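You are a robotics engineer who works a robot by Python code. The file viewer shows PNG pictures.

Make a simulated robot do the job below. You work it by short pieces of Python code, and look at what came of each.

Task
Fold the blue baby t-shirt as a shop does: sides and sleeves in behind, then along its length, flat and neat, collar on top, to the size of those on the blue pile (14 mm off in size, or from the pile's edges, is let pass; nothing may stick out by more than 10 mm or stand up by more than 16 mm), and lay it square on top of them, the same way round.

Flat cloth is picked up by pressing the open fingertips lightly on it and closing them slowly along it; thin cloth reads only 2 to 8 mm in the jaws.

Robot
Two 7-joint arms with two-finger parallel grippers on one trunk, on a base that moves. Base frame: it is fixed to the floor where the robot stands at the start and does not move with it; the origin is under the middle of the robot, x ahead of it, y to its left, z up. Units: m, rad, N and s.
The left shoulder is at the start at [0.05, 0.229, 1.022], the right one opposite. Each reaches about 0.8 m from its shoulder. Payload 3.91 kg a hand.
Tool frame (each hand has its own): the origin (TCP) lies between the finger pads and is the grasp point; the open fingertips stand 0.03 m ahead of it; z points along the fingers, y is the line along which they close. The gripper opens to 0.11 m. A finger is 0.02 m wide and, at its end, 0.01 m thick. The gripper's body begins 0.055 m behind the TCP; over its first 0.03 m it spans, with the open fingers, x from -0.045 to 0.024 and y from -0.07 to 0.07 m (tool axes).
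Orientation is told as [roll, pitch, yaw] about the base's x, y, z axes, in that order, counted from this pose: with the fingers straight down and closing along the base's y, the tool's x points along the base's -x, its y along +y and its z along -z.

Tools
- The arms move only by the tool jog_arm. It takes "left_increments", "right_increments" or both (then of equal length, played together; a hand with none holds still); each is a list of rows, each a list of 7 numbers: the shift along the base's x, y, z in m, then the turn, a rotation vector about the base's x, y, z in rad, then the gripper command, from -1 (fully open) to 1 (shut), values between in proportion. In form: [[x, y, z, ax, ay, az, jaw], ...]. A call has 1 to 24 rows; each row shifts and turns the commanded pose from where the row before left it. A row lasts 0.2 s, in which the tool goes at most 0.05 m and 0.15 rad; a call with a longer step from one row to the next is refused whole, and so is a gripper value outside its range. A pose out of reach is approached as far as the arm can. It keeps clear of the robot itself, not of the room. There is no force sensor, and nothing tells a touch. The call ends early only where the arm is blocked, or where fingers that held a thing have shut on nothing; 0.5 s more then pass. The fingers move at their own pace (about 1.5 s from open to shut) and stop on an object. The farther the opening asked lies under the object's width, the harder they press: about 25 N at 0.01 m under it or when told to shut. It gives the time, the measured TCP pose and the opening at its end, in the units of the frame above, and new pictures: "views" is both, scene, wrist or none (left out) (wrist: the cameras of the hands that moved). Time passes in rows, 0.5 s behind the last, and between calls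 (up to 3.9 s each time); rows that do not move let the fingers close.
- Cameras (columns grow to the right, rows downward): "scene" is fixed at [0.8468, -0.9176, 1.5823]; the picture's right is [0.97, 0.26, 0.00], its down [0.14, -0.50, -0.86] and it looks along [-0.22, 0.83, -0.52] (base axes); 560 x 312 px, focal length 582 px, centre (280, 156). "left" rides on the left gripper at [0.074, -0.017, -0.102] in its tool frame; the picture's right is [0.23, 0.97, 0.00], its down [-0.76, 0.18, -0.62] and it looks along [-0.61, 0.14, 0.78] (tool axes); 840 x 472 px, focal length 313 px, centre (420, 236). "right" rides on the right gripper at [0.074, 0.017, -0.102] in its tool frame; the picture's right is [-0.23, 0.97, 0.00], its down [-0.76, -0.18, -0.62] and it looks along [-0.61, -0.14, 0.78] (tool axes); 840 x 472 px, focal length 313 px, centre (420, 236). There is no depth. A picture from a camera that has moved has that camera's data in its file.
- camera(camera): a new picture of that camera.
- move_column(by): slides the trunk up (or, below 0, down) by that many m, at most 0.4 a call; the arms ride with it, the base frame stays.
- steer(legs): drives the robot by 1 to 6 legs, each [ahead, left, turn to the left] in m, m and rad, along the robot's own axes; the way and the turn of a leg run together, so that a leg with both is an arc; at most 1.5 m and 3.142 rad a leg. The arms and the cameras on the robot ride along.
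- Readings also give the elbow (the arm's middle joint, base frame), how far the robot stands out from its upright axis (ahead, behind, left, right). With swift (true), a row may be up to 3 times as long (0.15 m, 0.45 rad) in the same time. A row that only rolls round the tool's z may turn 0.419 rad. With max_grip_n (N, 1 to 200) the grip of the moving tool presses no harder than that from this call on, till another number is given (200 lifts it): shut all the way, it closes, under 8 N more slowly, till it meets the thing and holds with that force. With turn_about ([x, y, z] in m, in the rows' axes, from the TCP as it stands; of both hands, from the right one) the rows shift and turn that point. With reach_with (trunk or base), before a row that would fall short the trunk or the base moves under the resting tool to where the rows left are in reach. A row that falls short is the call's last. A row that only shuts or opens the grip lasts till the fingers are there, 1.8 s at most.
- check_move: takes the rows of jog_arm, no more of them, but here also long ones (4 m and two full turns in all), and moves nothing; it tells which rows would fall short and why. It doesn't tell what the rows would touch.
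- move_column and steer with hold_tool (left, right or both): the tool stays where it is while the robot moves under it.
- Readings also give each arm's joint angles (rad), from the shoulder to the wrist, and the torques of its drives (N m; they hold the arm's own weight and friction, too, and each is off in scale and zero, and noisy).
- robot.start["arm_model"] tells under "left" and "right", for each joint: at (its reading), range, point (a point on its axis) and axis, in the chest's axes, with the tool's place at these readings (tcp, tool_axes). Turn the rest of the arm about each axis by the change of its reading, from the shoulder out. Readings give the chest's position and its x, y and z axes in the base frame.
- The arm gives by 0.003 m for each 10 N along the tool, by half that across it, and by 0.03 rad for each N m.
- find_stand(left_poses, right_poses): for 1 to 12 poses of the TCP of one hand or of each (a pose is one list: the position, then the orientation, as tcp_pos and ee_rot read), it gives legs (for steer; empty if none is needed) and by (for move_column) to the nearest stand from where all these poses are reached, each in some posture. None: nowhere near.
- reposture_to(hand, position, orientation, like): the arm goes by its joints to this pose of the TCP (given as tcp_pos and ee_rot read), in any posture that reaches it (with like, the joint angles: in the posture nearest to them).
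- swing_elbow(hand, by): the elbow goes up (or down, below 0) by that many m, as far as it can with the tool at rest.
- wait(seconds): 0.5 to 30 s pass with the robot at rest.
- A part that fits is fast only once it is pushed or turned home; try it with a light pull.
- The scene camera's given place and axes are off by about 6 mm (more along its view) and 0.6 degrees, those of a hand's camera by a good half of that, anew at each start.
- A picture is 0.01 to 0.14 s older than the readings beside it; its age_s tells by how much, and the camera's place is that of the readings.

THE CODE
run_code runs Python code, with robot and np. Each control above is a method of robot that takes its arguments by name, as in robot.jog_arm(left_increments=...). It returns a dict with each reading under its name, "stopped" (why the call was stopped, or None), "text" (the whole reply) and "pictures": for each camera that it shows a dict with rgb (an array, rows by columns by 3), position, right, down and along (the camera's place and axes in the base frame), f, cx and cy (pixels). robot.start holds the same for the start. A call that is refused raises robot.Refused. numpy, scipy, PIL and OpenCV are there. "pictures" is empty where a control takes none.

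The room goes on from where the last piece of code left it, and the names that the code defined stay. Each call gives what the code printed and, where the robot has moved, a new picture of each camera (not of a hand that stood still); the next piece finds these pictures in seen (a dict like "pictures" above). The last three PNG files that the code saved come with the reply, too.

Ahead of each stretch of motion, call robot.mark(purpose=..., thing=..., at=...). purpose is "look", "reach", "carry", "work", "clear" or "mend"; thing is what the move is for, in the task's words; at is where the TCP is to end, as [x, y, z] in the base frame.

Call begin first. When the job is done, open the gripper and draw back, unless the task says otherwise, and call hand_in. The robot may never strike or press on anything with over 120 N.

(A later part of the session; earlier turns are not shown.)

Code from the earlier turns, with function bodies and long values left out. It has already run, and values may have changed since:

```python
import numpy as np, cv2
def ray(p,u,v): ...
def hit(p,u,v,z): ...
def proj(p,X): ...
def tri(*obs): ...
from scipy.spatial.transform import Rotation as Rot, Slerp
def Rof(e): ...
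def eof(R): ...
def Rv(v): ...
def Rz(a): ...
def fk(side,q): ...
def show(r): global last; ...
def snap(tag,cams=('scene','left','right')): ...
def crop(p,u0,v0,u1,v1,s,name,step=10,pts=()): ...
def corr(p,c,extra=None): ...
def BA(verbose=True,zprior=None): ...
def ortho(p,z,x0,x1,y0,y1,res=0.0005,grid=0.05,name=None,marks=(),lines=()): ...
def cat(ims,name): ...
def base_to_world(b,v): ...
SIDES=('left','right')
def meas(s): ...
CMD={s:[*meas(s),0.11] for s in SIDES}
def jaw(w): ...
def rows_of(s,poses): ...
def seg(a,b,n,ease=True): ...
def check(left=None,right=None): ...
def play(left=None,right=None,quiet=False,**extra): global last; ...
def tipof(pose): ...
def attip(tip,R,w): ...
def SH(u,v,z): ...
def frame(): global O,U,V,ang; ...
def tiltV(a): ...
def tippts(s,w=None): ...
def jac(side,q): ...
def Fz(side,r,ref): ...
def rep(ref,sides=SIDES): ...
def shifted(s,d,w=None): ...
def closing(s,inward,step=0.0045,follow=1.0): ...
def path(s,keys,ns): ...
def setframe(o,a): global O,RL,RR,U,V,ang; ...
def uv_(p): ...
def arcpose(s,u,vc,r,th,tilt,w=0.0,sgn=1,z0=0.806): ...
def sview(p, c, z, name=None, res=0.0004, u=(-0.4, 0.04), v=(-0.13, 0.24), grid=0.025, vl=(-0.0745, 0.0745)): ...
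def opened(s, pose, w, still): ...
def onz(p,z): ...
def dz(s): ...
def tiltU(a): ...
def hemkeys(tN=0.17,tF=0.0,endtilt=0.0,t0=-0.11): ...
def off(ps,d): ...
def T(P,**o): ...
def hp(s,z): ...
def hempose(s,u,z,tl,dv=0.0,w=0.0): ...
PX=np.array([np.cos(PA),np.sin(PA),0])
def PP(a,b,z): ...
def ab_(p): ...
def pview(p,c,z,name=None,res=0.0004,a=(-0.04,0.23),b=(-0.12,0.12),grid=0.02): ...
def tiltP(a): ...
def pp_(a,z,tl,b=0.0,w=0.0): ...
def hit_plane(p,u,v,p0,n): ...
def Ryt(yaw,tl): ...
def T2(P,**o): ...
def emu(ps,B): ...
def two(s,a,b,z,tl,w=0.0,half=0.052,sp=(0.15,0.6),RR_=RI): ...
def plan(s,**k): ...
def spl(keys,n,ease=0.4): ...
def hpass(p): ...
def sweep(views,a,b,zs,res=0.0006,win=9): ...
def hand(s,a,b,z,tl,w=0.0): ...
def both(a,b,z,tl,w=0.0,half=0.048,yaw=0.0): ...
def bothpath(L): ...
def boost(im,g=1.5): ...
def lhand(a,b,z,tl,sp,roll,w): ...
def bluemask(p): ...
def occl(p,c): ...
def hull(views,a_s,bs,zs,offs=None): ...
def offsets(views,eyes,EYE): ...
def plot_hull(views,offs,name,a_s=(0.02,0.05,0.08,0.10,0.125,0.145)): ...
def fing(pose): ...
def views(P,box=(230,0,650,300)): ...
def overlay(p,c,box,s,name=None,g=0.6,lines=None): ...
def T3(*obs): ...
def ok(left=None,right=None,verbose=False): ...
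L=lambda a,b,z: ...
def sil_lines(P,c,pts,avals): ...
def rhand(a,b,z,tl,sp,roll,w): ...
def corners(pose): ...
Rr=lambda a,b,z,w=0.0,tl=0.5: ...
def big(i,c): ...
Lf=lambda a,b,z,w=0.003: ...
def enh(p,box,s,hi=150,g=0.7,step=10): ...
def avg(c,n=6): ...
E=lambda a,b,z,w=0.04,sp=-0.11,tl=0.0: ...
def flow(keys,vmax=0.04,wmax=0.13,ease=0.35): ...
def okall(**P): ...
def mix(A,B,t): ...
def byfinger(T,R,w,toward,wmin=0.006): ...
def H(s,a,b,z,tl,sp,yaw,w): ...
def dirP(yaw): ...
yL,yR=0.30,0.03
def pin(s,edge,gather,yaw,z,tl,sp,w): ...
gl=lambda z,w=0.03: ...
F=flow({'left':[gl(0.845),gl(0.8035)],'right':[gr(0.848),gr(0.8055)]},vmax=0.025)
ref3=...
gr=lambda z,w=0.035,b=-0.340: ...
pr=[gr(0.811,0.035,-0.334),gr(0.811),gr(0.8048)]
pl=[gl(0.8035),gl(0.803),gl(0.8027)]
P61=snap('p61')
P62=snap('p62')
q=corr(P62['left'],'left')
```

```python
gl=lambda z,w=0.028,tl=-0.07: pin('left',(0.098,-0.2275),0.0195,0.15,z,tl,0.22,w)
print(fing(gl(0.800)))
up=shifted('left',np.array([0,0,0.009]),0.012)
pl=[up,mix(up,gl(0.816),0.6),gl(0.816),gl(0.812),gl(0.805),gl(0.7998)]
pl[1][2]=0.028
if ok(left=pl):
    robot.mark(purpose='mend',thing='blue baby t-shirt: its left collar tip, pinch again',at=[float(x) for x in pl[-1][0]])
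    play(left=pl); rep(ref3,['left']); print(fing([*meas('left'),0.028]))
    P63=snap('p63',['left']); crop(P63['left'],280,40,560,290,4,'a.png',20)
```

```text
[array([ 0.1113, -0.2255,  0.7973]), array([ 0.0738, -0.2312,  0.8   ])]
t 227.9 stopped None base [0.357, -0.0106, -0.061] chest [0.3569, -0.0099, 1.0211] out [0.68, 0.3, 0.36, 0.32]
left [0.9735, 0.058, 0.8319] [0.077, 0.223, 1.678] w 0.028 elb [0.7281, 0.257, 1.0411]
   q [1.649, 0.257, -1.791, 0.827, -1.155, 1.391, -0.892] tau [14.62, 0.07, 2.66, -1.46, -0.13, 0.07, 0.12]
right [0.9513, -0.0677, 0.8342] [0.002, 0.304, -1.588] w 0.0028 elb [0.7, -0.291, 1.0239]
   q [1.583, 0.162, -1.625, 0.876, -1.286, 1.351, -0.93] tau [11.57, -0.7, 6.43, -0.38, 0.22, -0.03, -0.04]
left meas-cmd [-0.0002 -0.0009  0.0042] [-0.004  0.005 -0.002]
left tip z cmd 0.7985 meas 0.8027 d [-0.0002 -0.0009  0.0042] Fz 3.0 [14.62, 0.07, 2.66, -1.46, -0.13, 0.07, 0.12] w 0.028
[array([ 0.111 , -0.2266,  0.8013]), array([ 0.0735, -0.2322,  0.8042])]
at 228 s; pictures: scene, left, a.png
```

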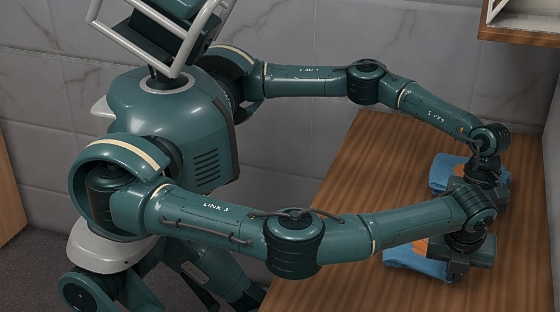

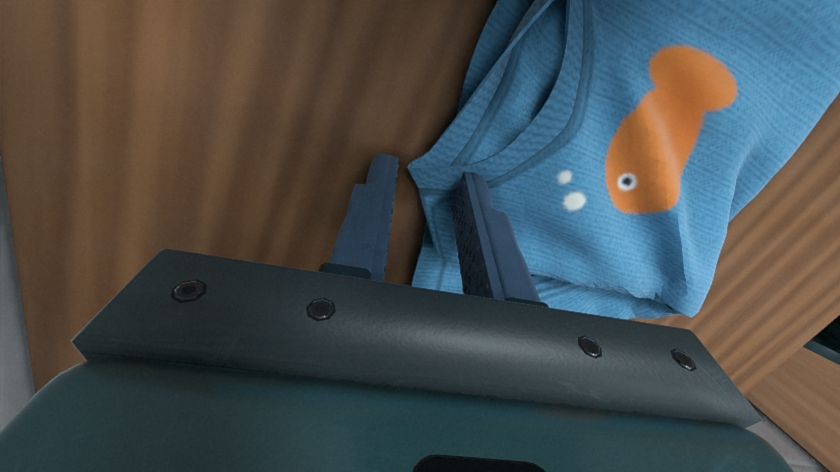

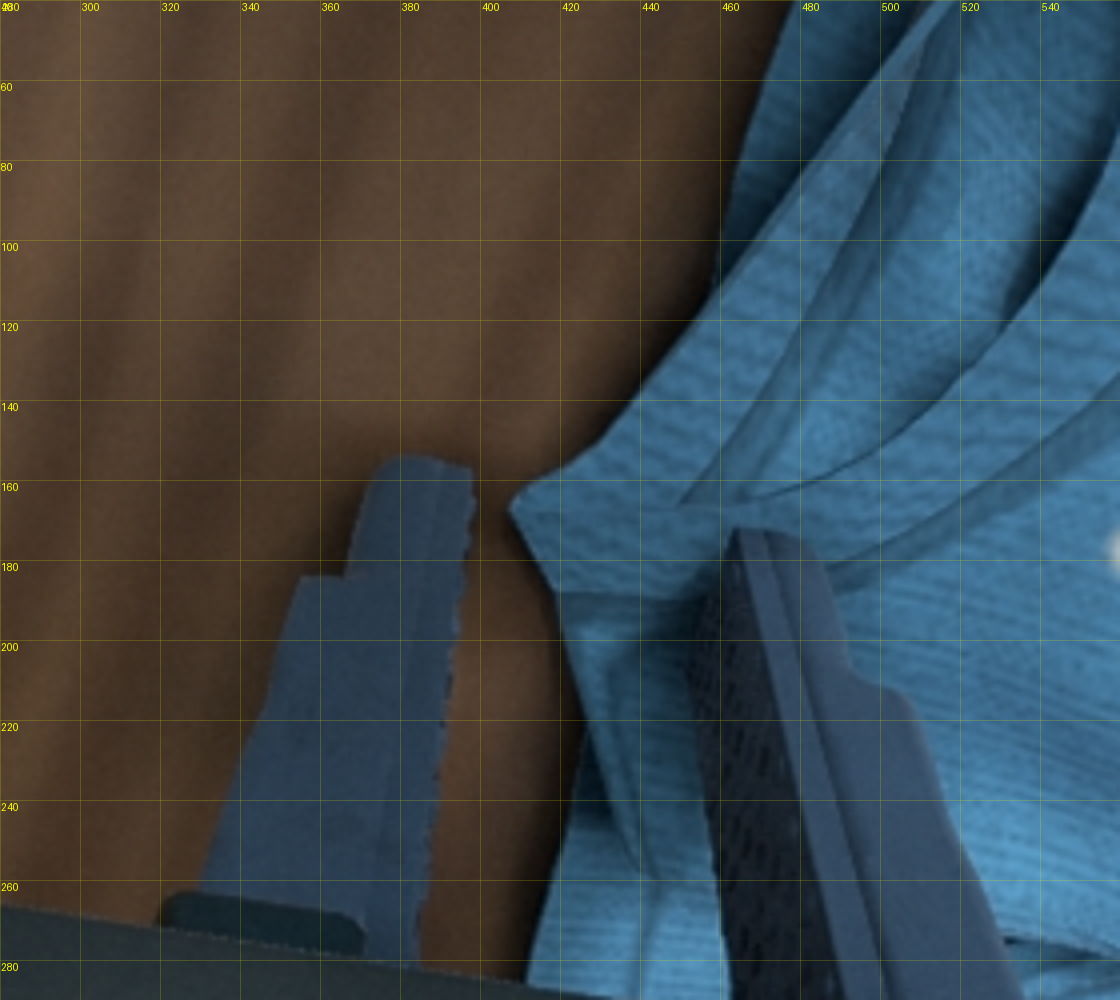

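```python
def gl2(w,tl,sp,z=0.8003): return pin('left',(0.098,-0.2290),0.0195,0.15,z,tl,sp,w)
def gr2(sp): return pin('right',(0.103,-0.340),0.026,yR,0.8048+(sp-0.3)*0.012,0.0,sp,0.0)
pl=[gl2(0.028,-0.08,0.15),gl2(0.028,-0.09,0.07)]+[gl2(w,tl,0.07) for w,tl in ((0.023,-0.1),(0.018,-0.12),(0.013,-0.145),(0.008,-0.17),(0.004,-0.17),(0.0,-0.17),(0.0,-0.17))]
pr=[gr2(0.4),gr2(0.48)]+[gr2(0.48)]*7
if ok(left=pl,right=pr):
    play(left=pl,right=pr); rep(ref3)
    P64=snap('p64'); cat([crop(P64['left'],280,40,560,290,3,None,20),crop(P64['right'],280,40,560,290,3,None,20)],'a.png')
```

```text
t 231.0 stopped None base [0.357, -0.0106, -0.061] chest [0.357, -0.01, 1.0203] out [0.68, 0.3, 0.31, 0.35]
left [0.9652, 0.0511, 0.8322] [0.169, 0.072, 1.674] w 0.0024 elb [0.731, 0.209, 1.0381]
   q [1.646, 0.099, -1.831, 0.613, -1.161, 1.581, -0.927] tau [14.55, 0.14, 2.09, -2.04, -0.03, 0.08, 0.08]
right [0.9517, -0.0723, 0.8343] [0.005, 0.482, -1.587] w 0.0028 elb [0.6939, -0.3191, 1.0122]
   q [1.546, 0.255, -1.587, 0.937, -1.178, 1.257, -1.002] tau [12.25, -0.18, 7.67, -0.09, 0.25, -0.13, 0.02]
left meas-cmd [ 0.0002 -0.0011  0.0036] [-0.003 -0.002 -0.001]
right meas-cmd [-0.0002  0.0008  0.0007] [ 0.002 -0.004  0.009]
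left tip z cmd 0.7991 meas 0.8027 d [ 0.0002 -0.0011  0.0036] Fz 2.8 [14.55, 0.14, 2.09, -2.04, -0.03, 0.08, 0.08] w 0.0024
right tip z cmd 0.8070 meas 0.8077 d [-0.0002  0.0008  0.0007] Fz -0.0 [12.25, -0.18, 7.67, -0.09, 0.25, -0.13, 0.02] w 0.0028
at 232 s; pictures: scene, right, left, a.png
```

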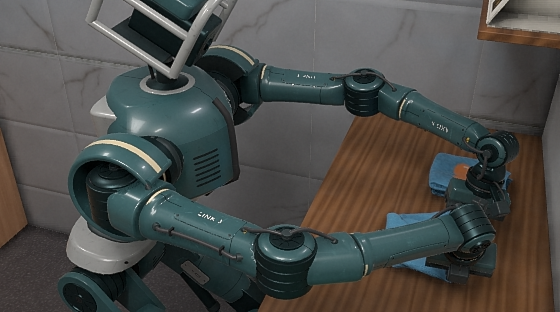

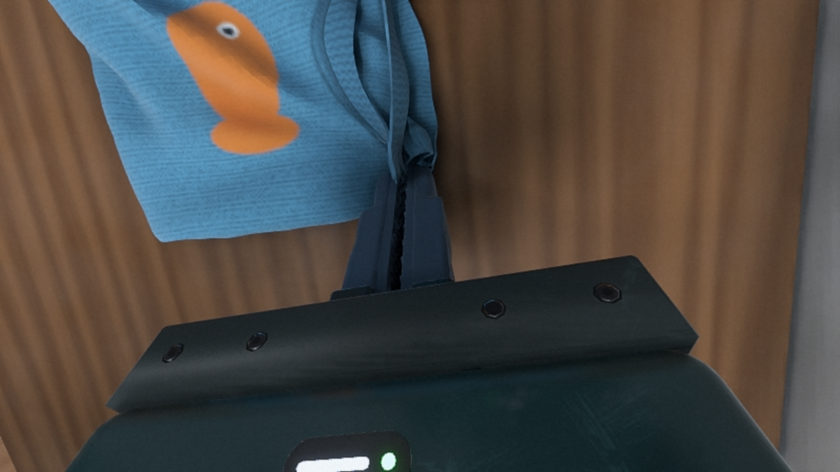

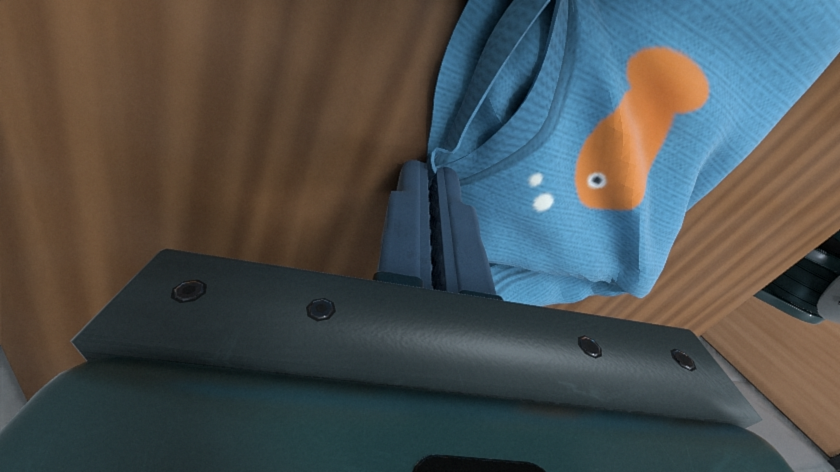

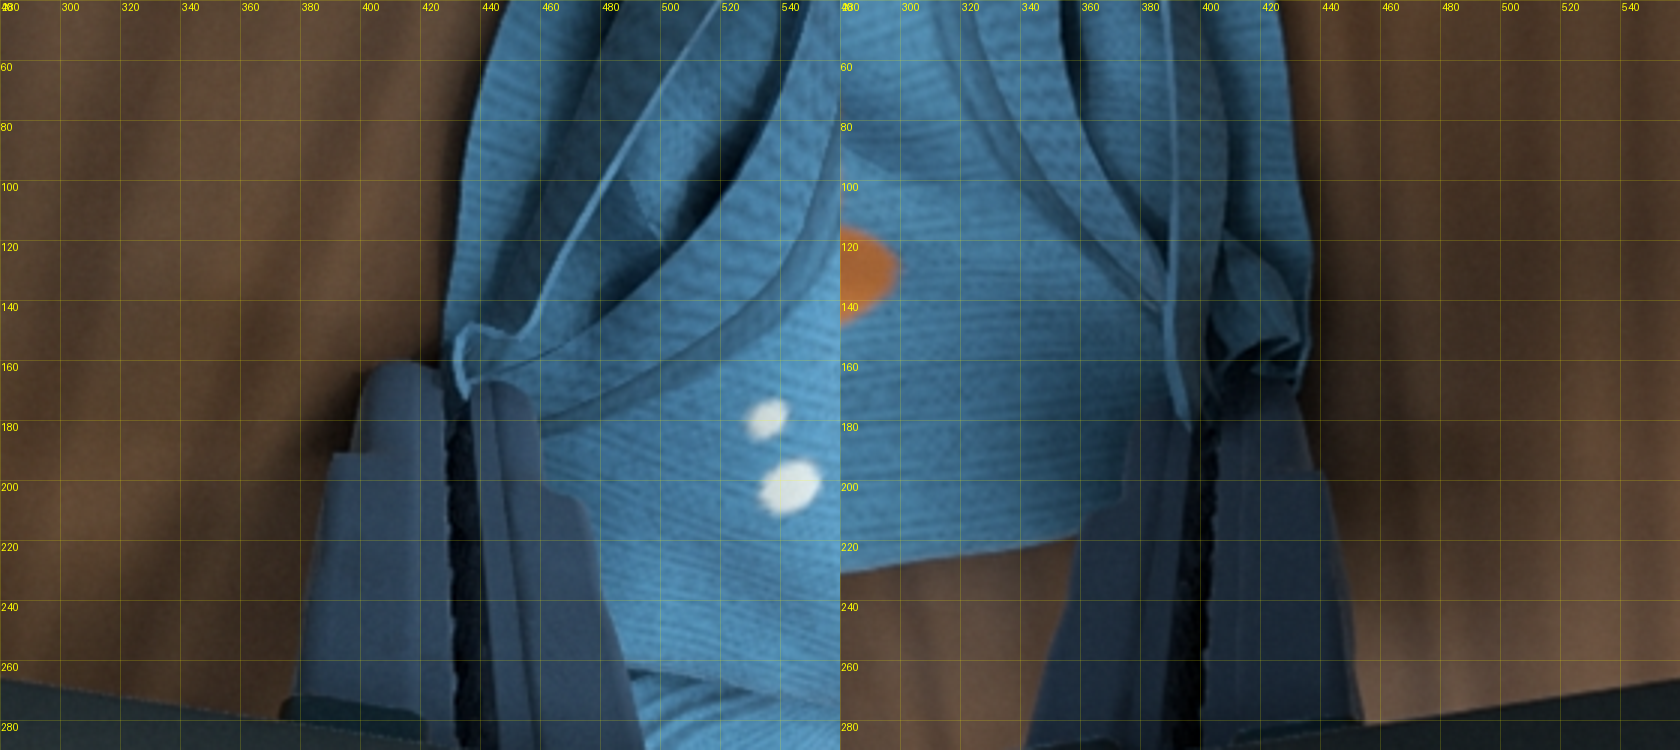

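```python
F1=np.array([-0.083,-0.217]);F2=np.array([-0.056,-0.35]);uF=(F2-F1)/np.linalg.norm(F2-F1);nF=np.array([-uF[1],uF[0]])
g0={s:ab_(tipof(CMD[s])) for s in SIDES}
un={s:((g0[s][:2]-F1)@uF,(g0[s][:2]-F1)@nF) for s in SIDES}; print(un,nF)
Z0={'left':0.803,'right':0.808}
def book(s,th,tlend=0.3):
    u_,n_=un[s]; f=th/np.pi
    r=n_+0.004*f
    h=(r-0.012)*np.sin(th)*(1-0.08*np.sin(th)**2)
    p=F1+uF*u_+nF*r*np.cos(th)*(1-0.10*np.sin(th))
    tl0={'left':-0.17,'right':0.0}[s]; sp0={'left':0.07,'right':0.48}[s]; y0={'left':0.15,'right':0.03}[s]
    k=min(1,f*3)
    return H(s,p[0],p[1],Z0[s]+h+0.004*f,tl0*(1-k)+tlend*max(0,(f-0.4)/0.6),sp0+(0.3-sp0)*k,y0+(0.25-y0)*f,0.0)
ths=np.radians([10,25,45,70,90,110,135,155,170,180])
print(ok(**{s:[book(s,t) for t in ths] for s in SIDES}))
for s in SIDES: print([ab_(tipof(book(s,t))).round(3).tolist() for t in ths])
F=flow({s:[book(s,t) for t in ths[:3]] for s in SIDES},vmax=0.022)
if okall(**F):
    robot.mark(purpose='mend',thing='blue baby t-shirt: open it out to refold',at=[float(x) for x in book('left',np.pi)[0]])
    play(**F); P65=snap('p65')
    crop(P65['scene'],330,125,530,312,5,'b.png',0)
```

```text
{'left': (np.float64(0.046885248669107996), np.float64(0.1574157186663345)), 'right': (np.float64(0.15347864686202378), np.float64(0.13415817414263947))} [0.98   0.1989]
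left hand would fall short: row 10 (row 10: joint 4 at its end (1 is at the shoulder); short by 0.026 m and 0.035 rad; the last pose is in reach with the trunk moved by 0.05 m; with reach_with the robot looks for a place from which the rows are in reach)
False
[[0.076, -0.233, 0.828], [0.061, -0.236, 0.864], [0.028, -0.242, 0.903], [-0.025, -0.253, 0.933], [-0.074, -0.263, 0.941], [-0.122, -0.273, 0.935], [-0.177, -0.284, 0.907], [-0.211, -0.291, 0.868], [-0.227, -0.294, 0.833], [-0.232, -0.295, 0.807]]
[[0.075, -0.342, 0.829], [0.062, -0.344, 0.86], [0.035, -0.35, 0.893], [-0.011, -0.359, 0.918], [-0.052, -0.367, 0.924], [-0.094, -0.376, 0.919], [-0.141, -0.385, 0.896], [-0.17, -0.391, 0.864], [-0.183, -0.394, 0.834], [-0.188, -0.395, 0.812]]
t 233.3 stopped None base [0.357, -0.0106, -0.061] chest [0.3572, -0.0099, 1.0214] out [0.62, 0.3, 0.41, 0.37]
left [0.9072, 0.0489, 0.9342] [0.045, 0.243, 1.695] w 0.0024 elb [0.7039, 0.314, 1.1042]
   q [1.874, 0.442, -1.756, 1.281, -1.124, 1.421, -0.585] tau [14.82, -0.8, 5.33, -2.62, 0.22, 0.1, 0.06]
right [0.9077, -0.075, 0.9212] [-0.003, 0.351, -1.536] w 0.0028 elb [0.6852, -0.337, 1.0702]
   q [1.733, 0.316, -1.59, 1.155, -1.182, 1.426, -0.831] tau [11.25, -0.8, 9.13, -1.39, 0.3, -0.04, -0.05]
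left meas-cmd [-0.0005 -0.0004  0.0017] [-0.001  0.001 -0.004]
right meas-cmd [0.     0.0008 0.0004] [0.006 0.003 0.008]
at 234 s; pictures: scene, right, left, b.png
```

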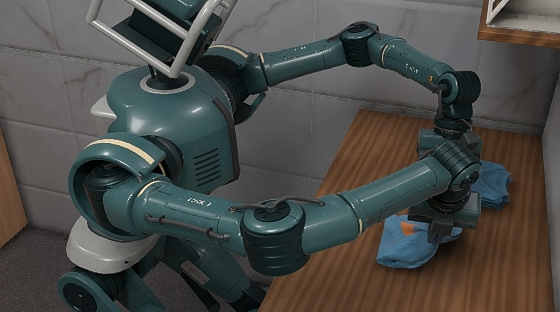

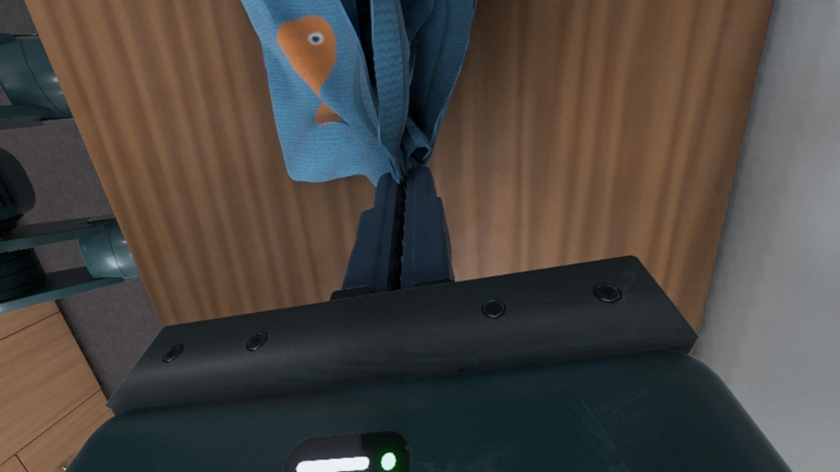

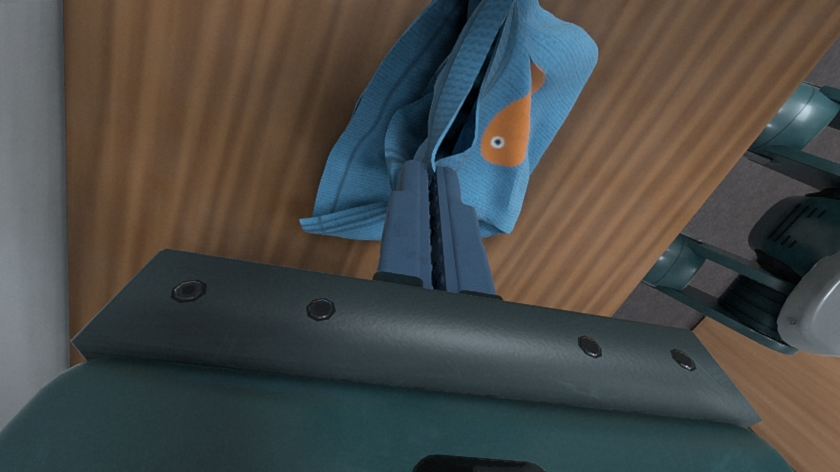

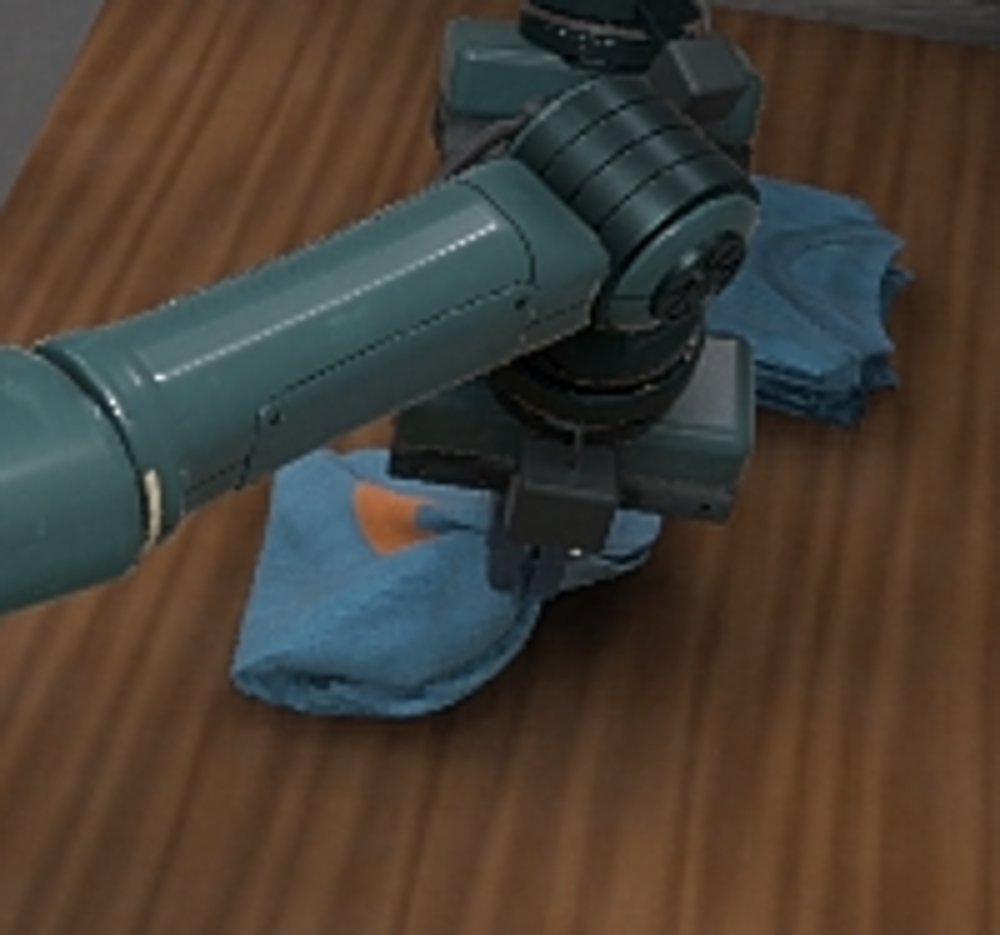

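```python
RA=avg('right',4)
cat([enh(RA,(350,90,470,230),7,140,0.8,0),enh(P64['right'],(350,90,470,230),7,140,0.8,0)],'a.png')
```

```text
at 234 s; pictures: a.png
```

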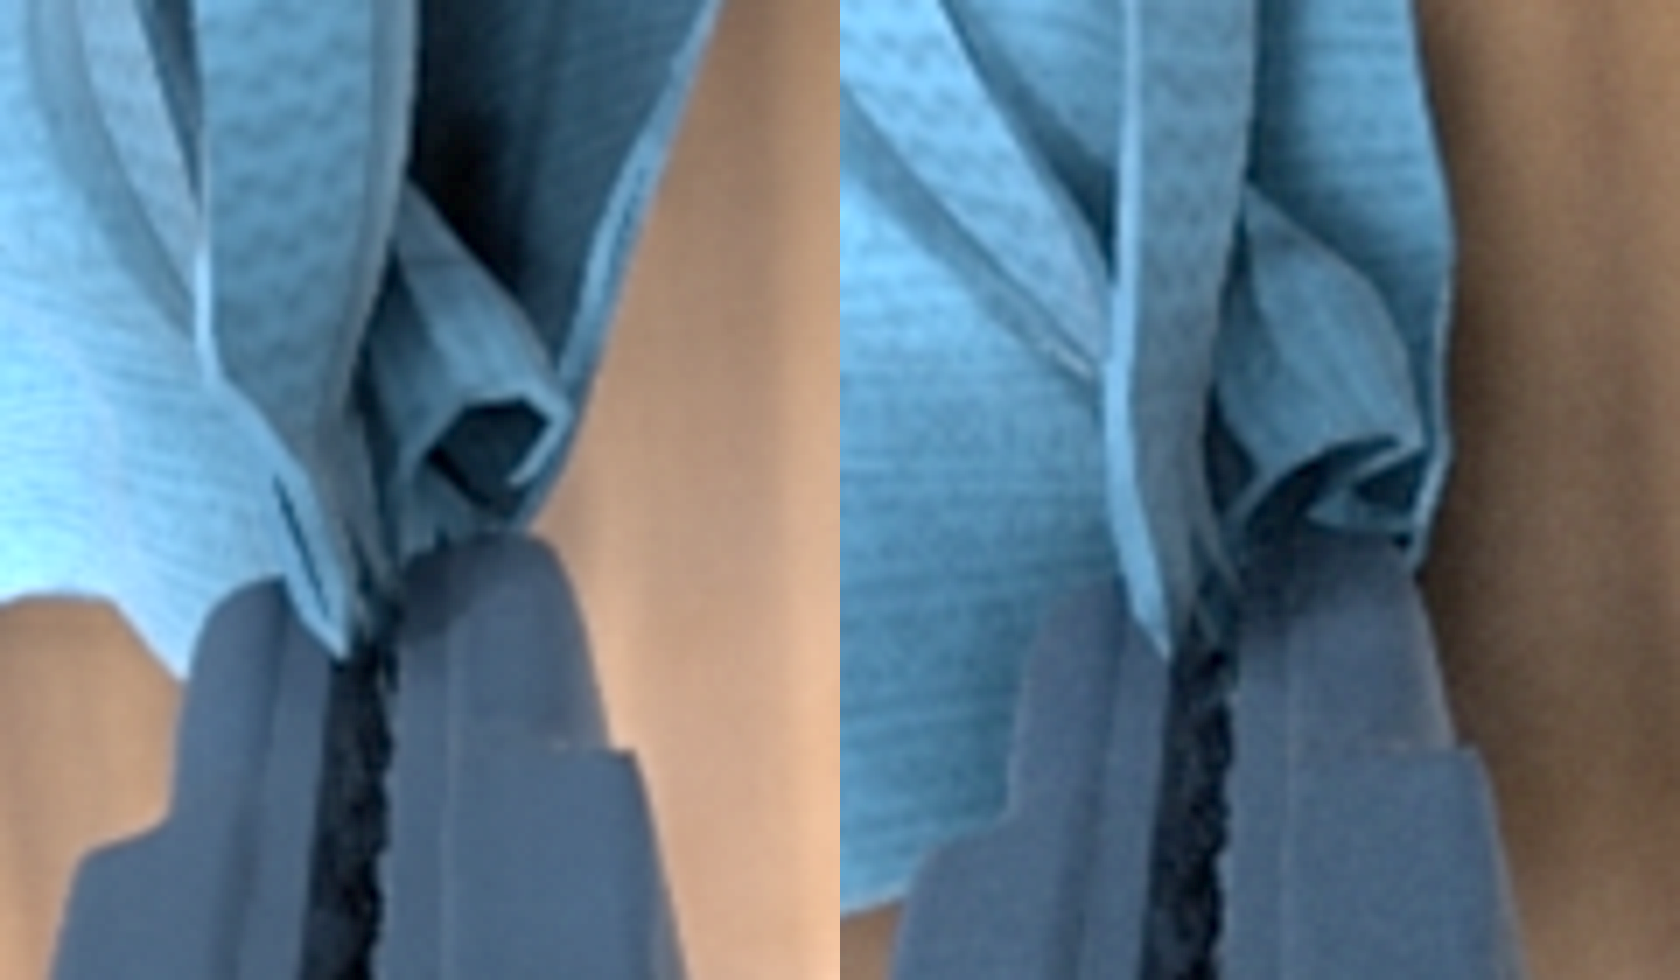

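```python
def gr3(z,w,b=-0.339,a=0.072,sp=0.35,tl=0.0,yaw=0.03): return byfinger(PP(a,b,z),H('right',0,0,0,tl,sp,yaw,w)[1],w,-PX,0.003)
F=flow({'left':[book('left',np.radians(30)),book('left',np.radians(19))],'right':[book('right',np.radians(22)),gr3(0.812,0.0)]},vmax=0.025)
F['right']+=[gr3(0.812,0.014),gr3(0.813,0.028),gr3(0.815,0.036)]; F['left']+=[F['left'][-1]]*3
if okall(**F):
    robot.mark(purpose='mend',thing='blue baby t-shirt: free the hem, take the collar alone',at=[float(x) for x in F['right'][-1][0]])
    play(**F); P66=snap('p66')
    cat([crop(P66['left'],280,0,560,290,3,None,20),crop(P66['right'],280,0,560,290,3,None,20)],'a.png')
```

```text
t 235.4 stopped None base [0.357, -0.0106, -0.061] chest [0.357, -0.01, 1.0214] out [0.67, 0.3, 0.36, 0.3]
left [0.95, 0.0513, 0.8805] [0.116, 0.143, 1.688] w 0.0024 elb [0.7249, 0.2567, 1.0721]
   q [1.752, 0.255, -1.798, 0.908, -1.138, 1.517, -0.78] tau [16.75, 0.37, 4.03, -2.24, 0.14, 0.2, 0.11]
right [0.9678, -0.0676, 0.8431] [-0.003, 0.356, -1.59] w 0.0364 elb [0.702, -0.2761, 1.0249]
   q [1.587, 0.113, -1.613, 0.733, -1.225, 1.368, -1.028] tau [12.54, -0.84, 6.63, -0.92, 0.22, -0.04, -0.03]
left meas-cmd [-0.0002 -0.0011  0.0005] [-0.001 -0.001 -0.002]
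right meas-cmd [-0.0003  0.0004 -0.0001] [0.006 0.003 0.009]
at 235 s; pictures: scene, right, left, a.png
```

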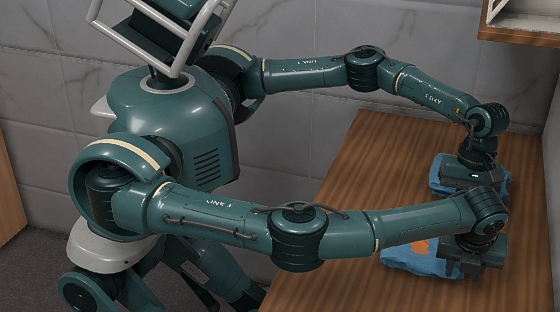

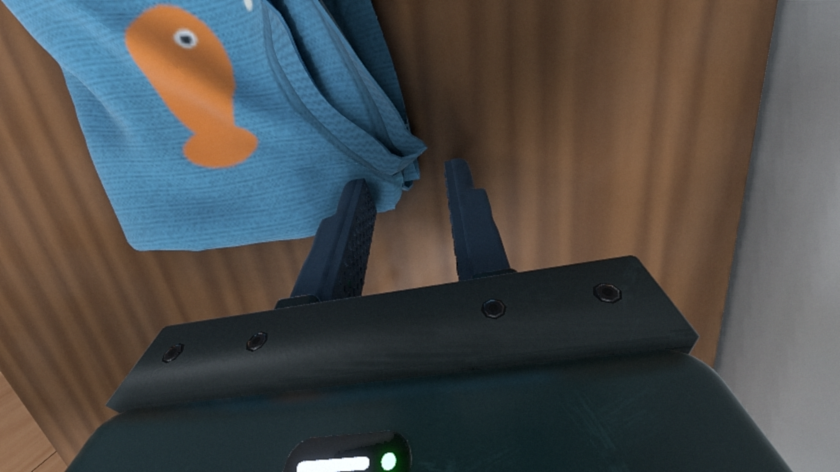

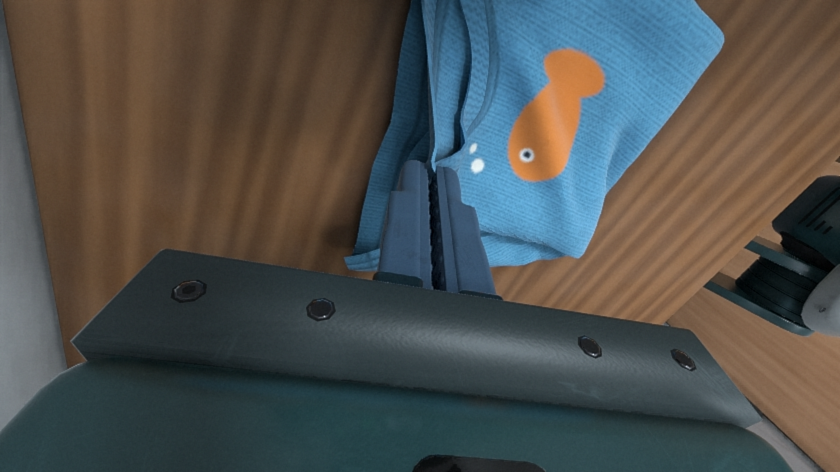

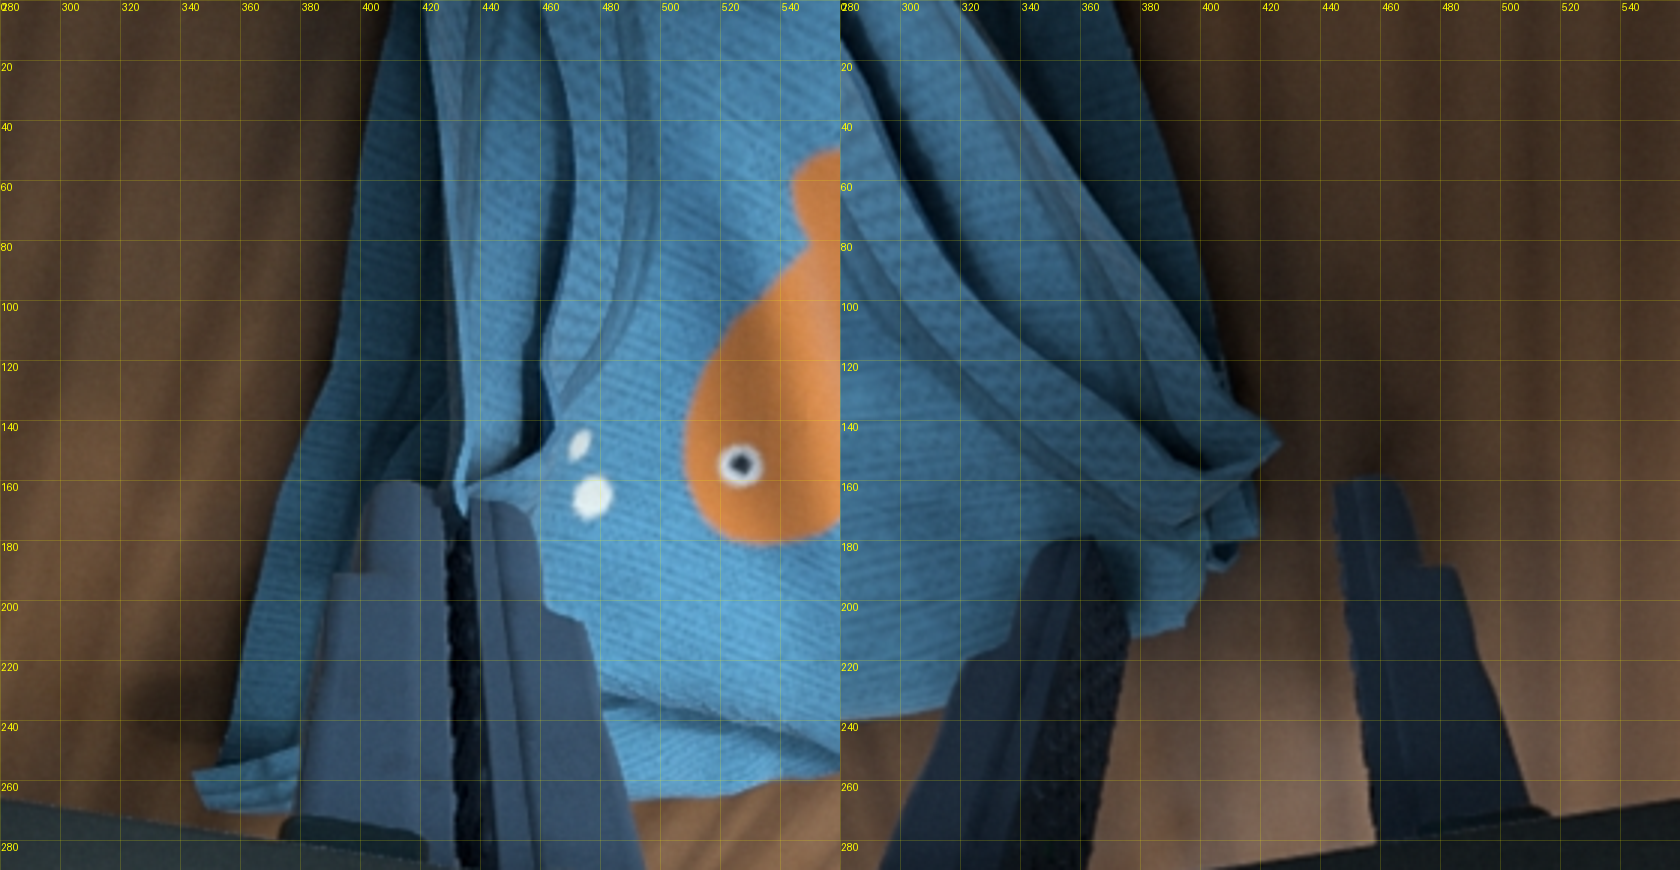

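```python
q=corr(P66['right'],'right')
print([ab_(hit(q,427,148,z)).round(4).tolist() for z in (0.815,0.825,0.835)], ab_(hit(q,418,179,0.806)).round(4))
pr=[gr3(0.824,0.036,-0.337,0.071),gr3(0.834,0.036,-0.327,0.071),gr3(0.836,0.036,-0.319,0.071)]
if ok(right=pr):
    play(right=pr,quiet=True); P67=snap('p67',['right','left'])
    cat([crop(P66['right'],320,60,500,260,4,None,10),crop(P67['right'],320,60,500,260,4,None,10)],'a.png')
```

```text
[[0.1045, -0.3215, 0.815], [0.1052, -0.3211, 0.825], [0.1058, -0.3206, 0.835]] [ 0.097  -0.3362  0.806 ]
at 237 s; pictures: scene, right, left, a.png
```

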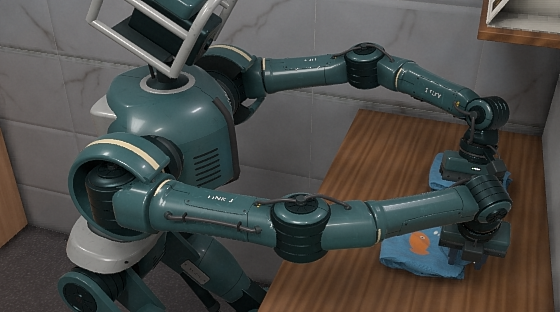

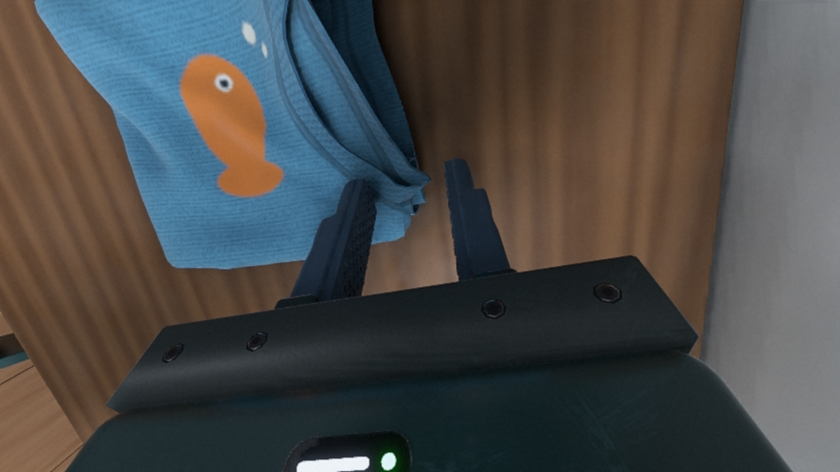

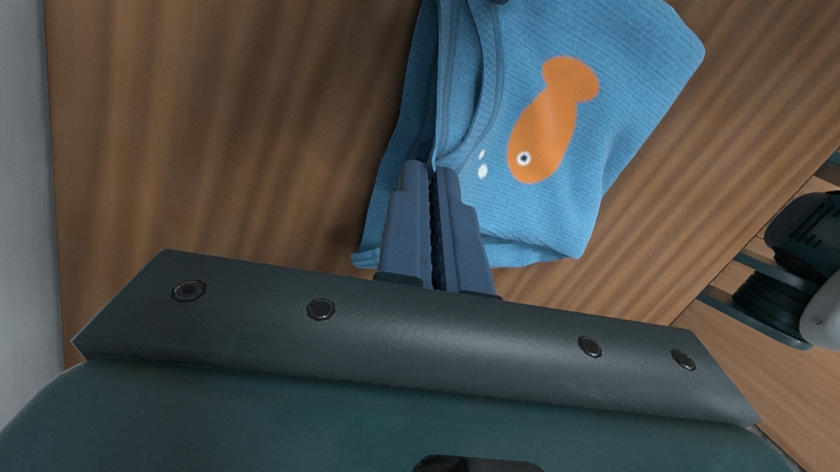

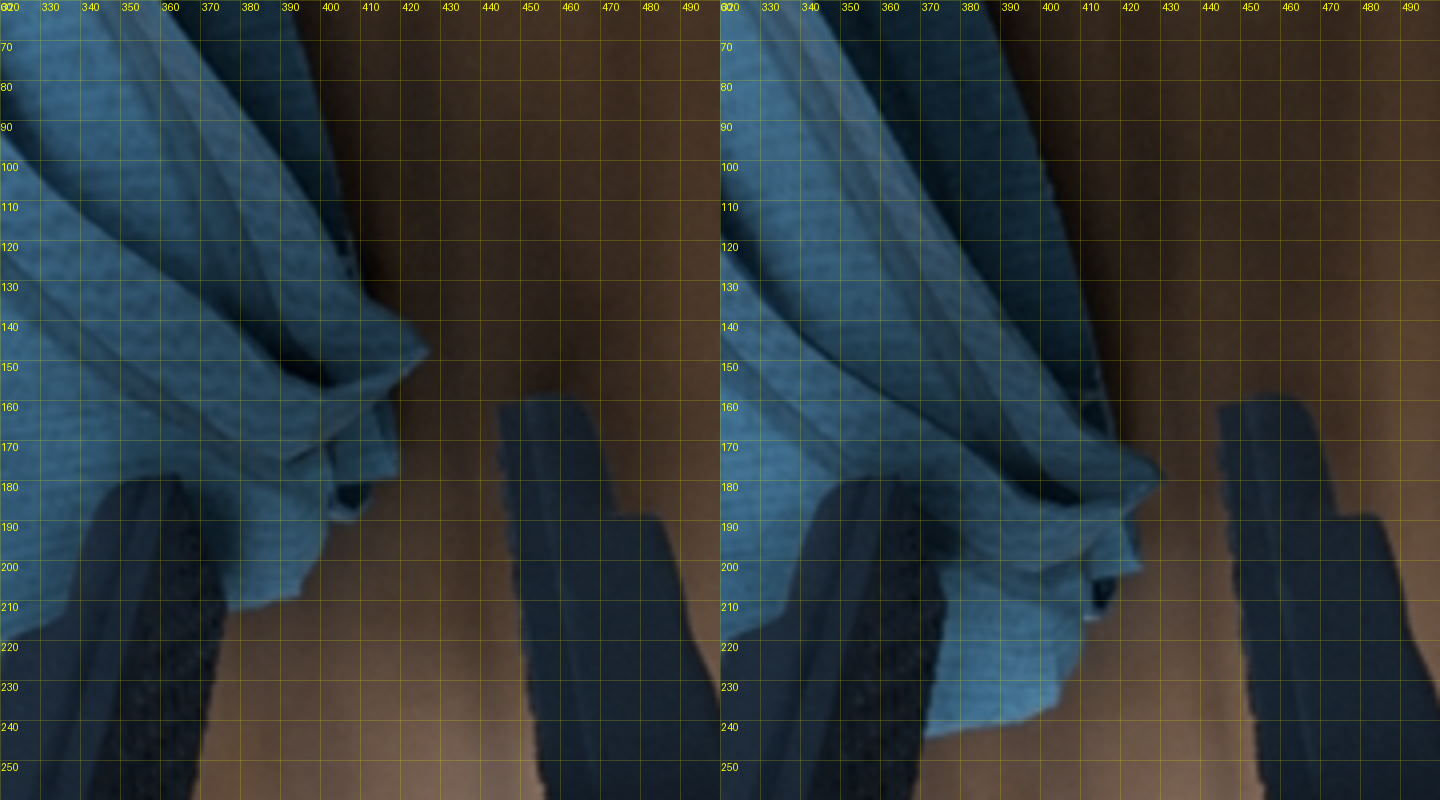

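```python
print('tip',T3((P66,'right',427.5,148),(P67,'right',431,179.5)))
print('hem',T3((P66,'right',419,179),(P67,'right',425.5,202)))
print('shoulder',T3((P66,'right',395,208.5),(P67,'right',404.5,235.5)))
rep(ref3)
for s in SIDES: print(s,Rot.from_matrix(meas(s)[1]@CMD[s][1].T).as_rotvec().round(3), ab_(P67[s]['position']), ab_(P66[s]['position']))
```

```text
tip (array([ 0.1053, -0.3208,  0.8302]), array([0.0005, 0.0005]))
hem (array([ 0.0967, -0.3375,  0.797 ]), array([0.0001, 0.0001]))
shoulder (array([ 0.0926, -0.3382,  0.8584]), array([0.0003, 0.0003]))
left tip z cmd 0.8505 meas 0.8596 d [0.0033 0.0027 0.0088] Fz 9.8 [9.98, -5.98, 1.84, 2.09, 0.11, 0.47, 0.0] w 0.0024
right tip z cmd 0.8360 meas 0.8306 d [ 0.001  -0.0044 -0.0057] Fz -13.4 [18.29, -8.14, 12.28, 4.27, 1.15, -0.95, -0.26] w 0.0364
left [-0.066 -0.02   0.019] [ 0.1104 -0.2733  1.0018] [ 0.1086 -0.2848  0.9899]
right [ 0.022  0.011 -0.003] [ 0.1135 -0.3007  0.9795] [ 0.1115 -0.3134  0.9637]
at 237 s; pictures: none, as the robot has not moved
```

```python
tl_=ab_(tipof(CMD['left']))
Lh=lambda a,b,z,sp=0.36,tl=-0.08: H('left',a,b,z,tl,sp,0.16,0.0)
pl=[Lh(tl_[0],tl_[1],tl_[2],0.25,-0.1),Lh(tl_[0],tl_[1],tl_[2]-0.002),Lh(0.074,-0.236,0.842),Lh(0.075,-0.237,0.838)]
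pr=[gr3(0.835,0.036,-0.321,0.074,0.42),gr3(0.833,0.036,-0.322,0.077,0.46),gr3(0.824,0.036,-0.322,0.078,0.46),gr3(0.8175,0.036,-0.322,0.078,0.46)]
def camgap(pl,pr):
    g=[]
    for A,B in zip(pl,pr):
        g.append(np.linalg.norm(A[0]+A[1]@np.array([0.074,-0.017,-0.102])-B[0]-B[1]@np.array([0.074,0.017,-0.102])))
    return np.round(g,3)
print(camgap(pl,pr))
if ok(left=pl,right=pr):
    play(left=pl,right=pr); rep(ref3); P68=snap('p68',['right','left'])
    crop(P68['right'],320,60,500,260,5,'a.png',10)
```

```text
[0.04  0.064 0.062 0.062]
t 237.7 stopped None base [0.357, -0.0106, -0.061] chest [0.3571, -0.0099, 1.0214] out [0.68, 0.3, 0.4, 0.3]
left [0.9552, 0.0539, 0.8671] [0.089, 0.358, 1.698] w 0.0024 elb [0.719, 0.2969, 1.0519]
   q [1.686, 0.389, -1.721, 1.026, -1.107, 1.342, -0.813] tau [16.35, 0.06, 4.57, -1.53, 0.2, -0.07, 0.16]
right [0.975, -0.0533, 0.8448] [0.002, 0.463, -1.586] w 0.0364 elb [0.7029, -0.269, 1.0171]
   q [1.555, 0.094, -1.557, 0.674, -1.187, 1.335, -1.084] tau [12.36, -0.01, 5.86, 0.14, 0.22, -0.18, 0.1]
left meas-cmd [-0.0002 -0.0014  0.0011] [ 0.     0.003 -0.007]
right meas-cmd [0.     0.0011 0.0004] [ 0.003 -0.002  0.012]
left tip z cmd 0.8380 meas 0.8391 d [-0.0002 -0.0014  0.0011] Fz -1.3 [16.35, 0.06, 4.57, -1.53, 0.2, -0.07, 0.16] w 0.0024
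right tip z cmd 0.8175 meas 0.8180 d [0.     0.0011 0.0004] Fz 1.4 [12.36, -0.01, 5.86, 0.14, 0.22, -0.18, 0.1] w 0.0364
at 238 s; pictures: scene, right, left, a.png
```

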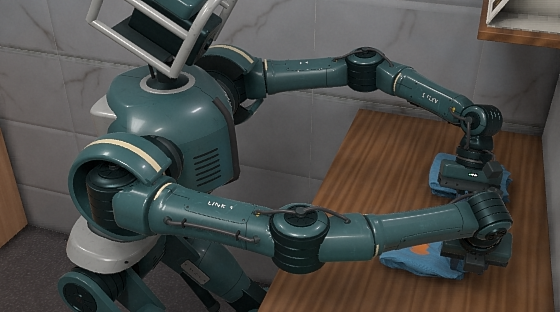

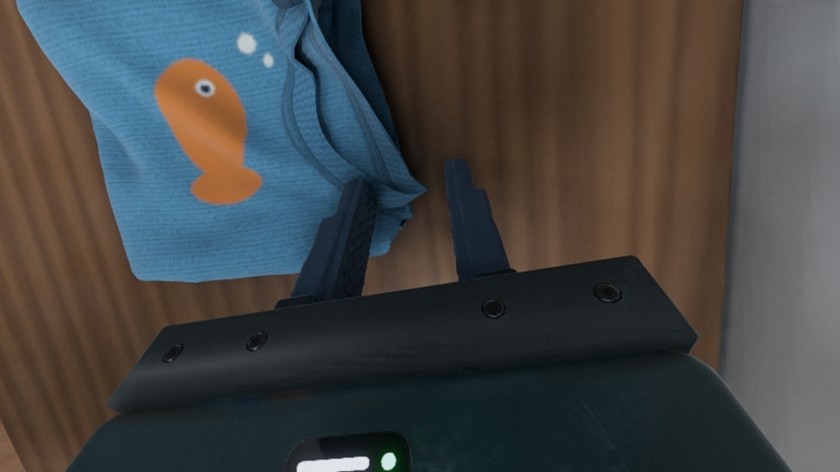

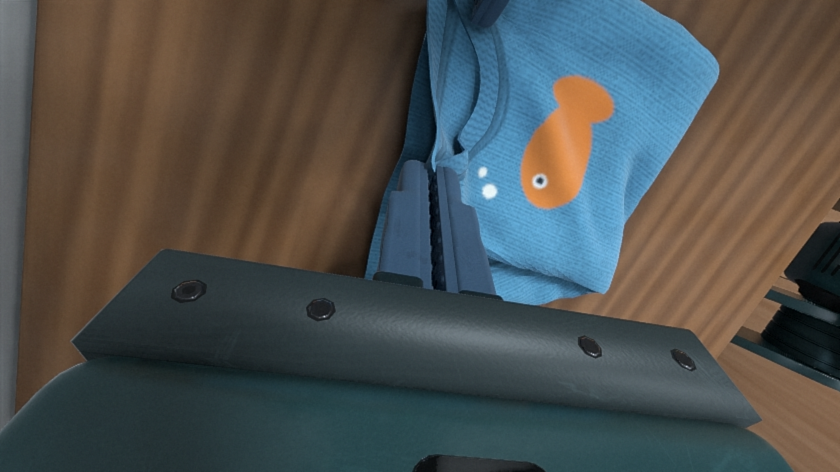

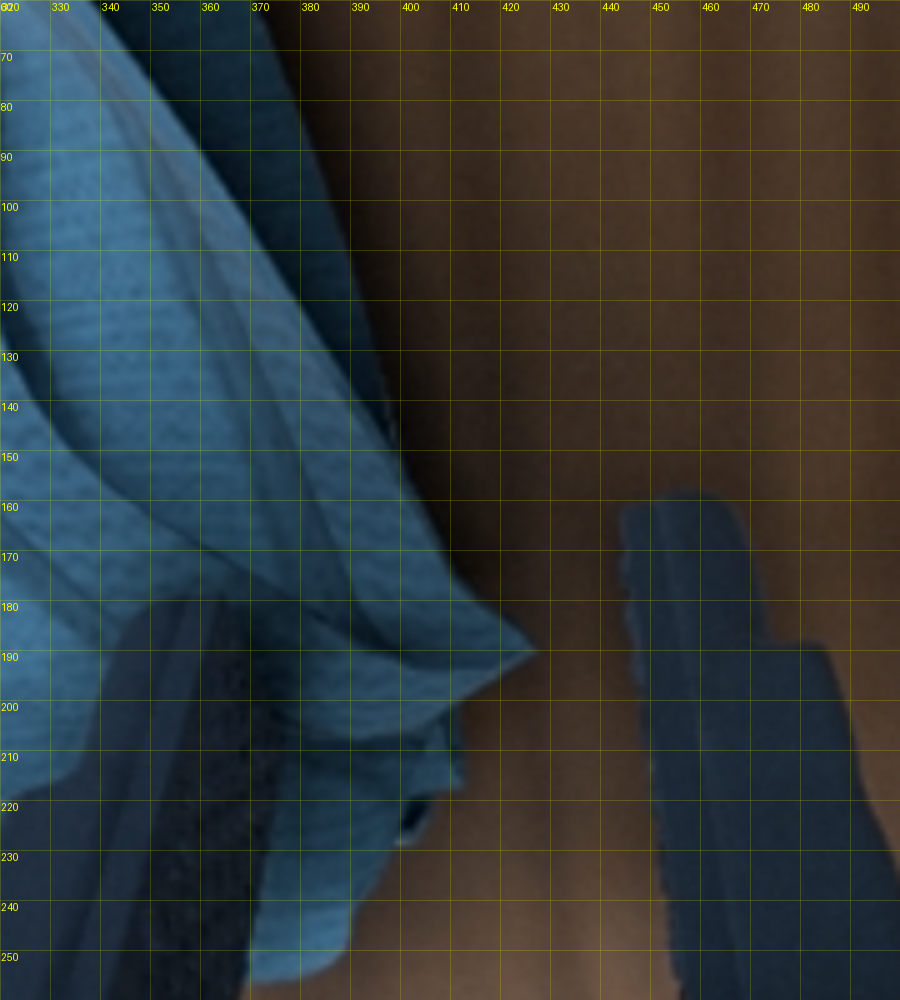

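```python
pr=[gr3(0.8165,w,-0.322,0.078,0.46,-0.04) for w in (0.031,0.025,0.019,0.013,0.008,0.003,0.0,0.0)]
robot.mark(purpose='reach',thing='blue baby t-shirt: its right collar tip',at=[float(x) for x in pr[-1][0]])
play(right=pr); P69=snap('p69',['right','left'])
crop(P69['right'],320,60,500,260,5,'a.png',10)
```

```text
t 244.6 stopped None base [0.3571, -0.0106, -0.061] chest [0.357, -0.0099, 1.0214] out [0.66, 0.3, 0.4, 0.31]
left [0.9551, 0.0542, 0.8674] [0.089, 0.358, 1.7] w 0.0024 elb [0.719, 0.2969, 1.0519]
   q [1.686, 0.389, -1.721, 1.028, -1.107, 1.342, -0.812] tau [16.41, -0.16, 4.82, -1.8, 0.25, 0.03, 0.1]
right [0.9596, -0.0527, 0.8427] [-0.038, 0.461, -1.606] w 0.0021 elb [0.701, -0.2831, 1.016]
   q [1.552, 0.14, -1.56, 0.773, -1.182, 1.339, -1.021] tau [12.45, -0.55, 6.61, 0.27, 0.31, -0.03, 0.05]
right meas-cmd [ 0.0001  0.0013 -0.0004] [ 0.001 -0.006  0.009]
at 245 s; pictures: scene, right, a.png
```

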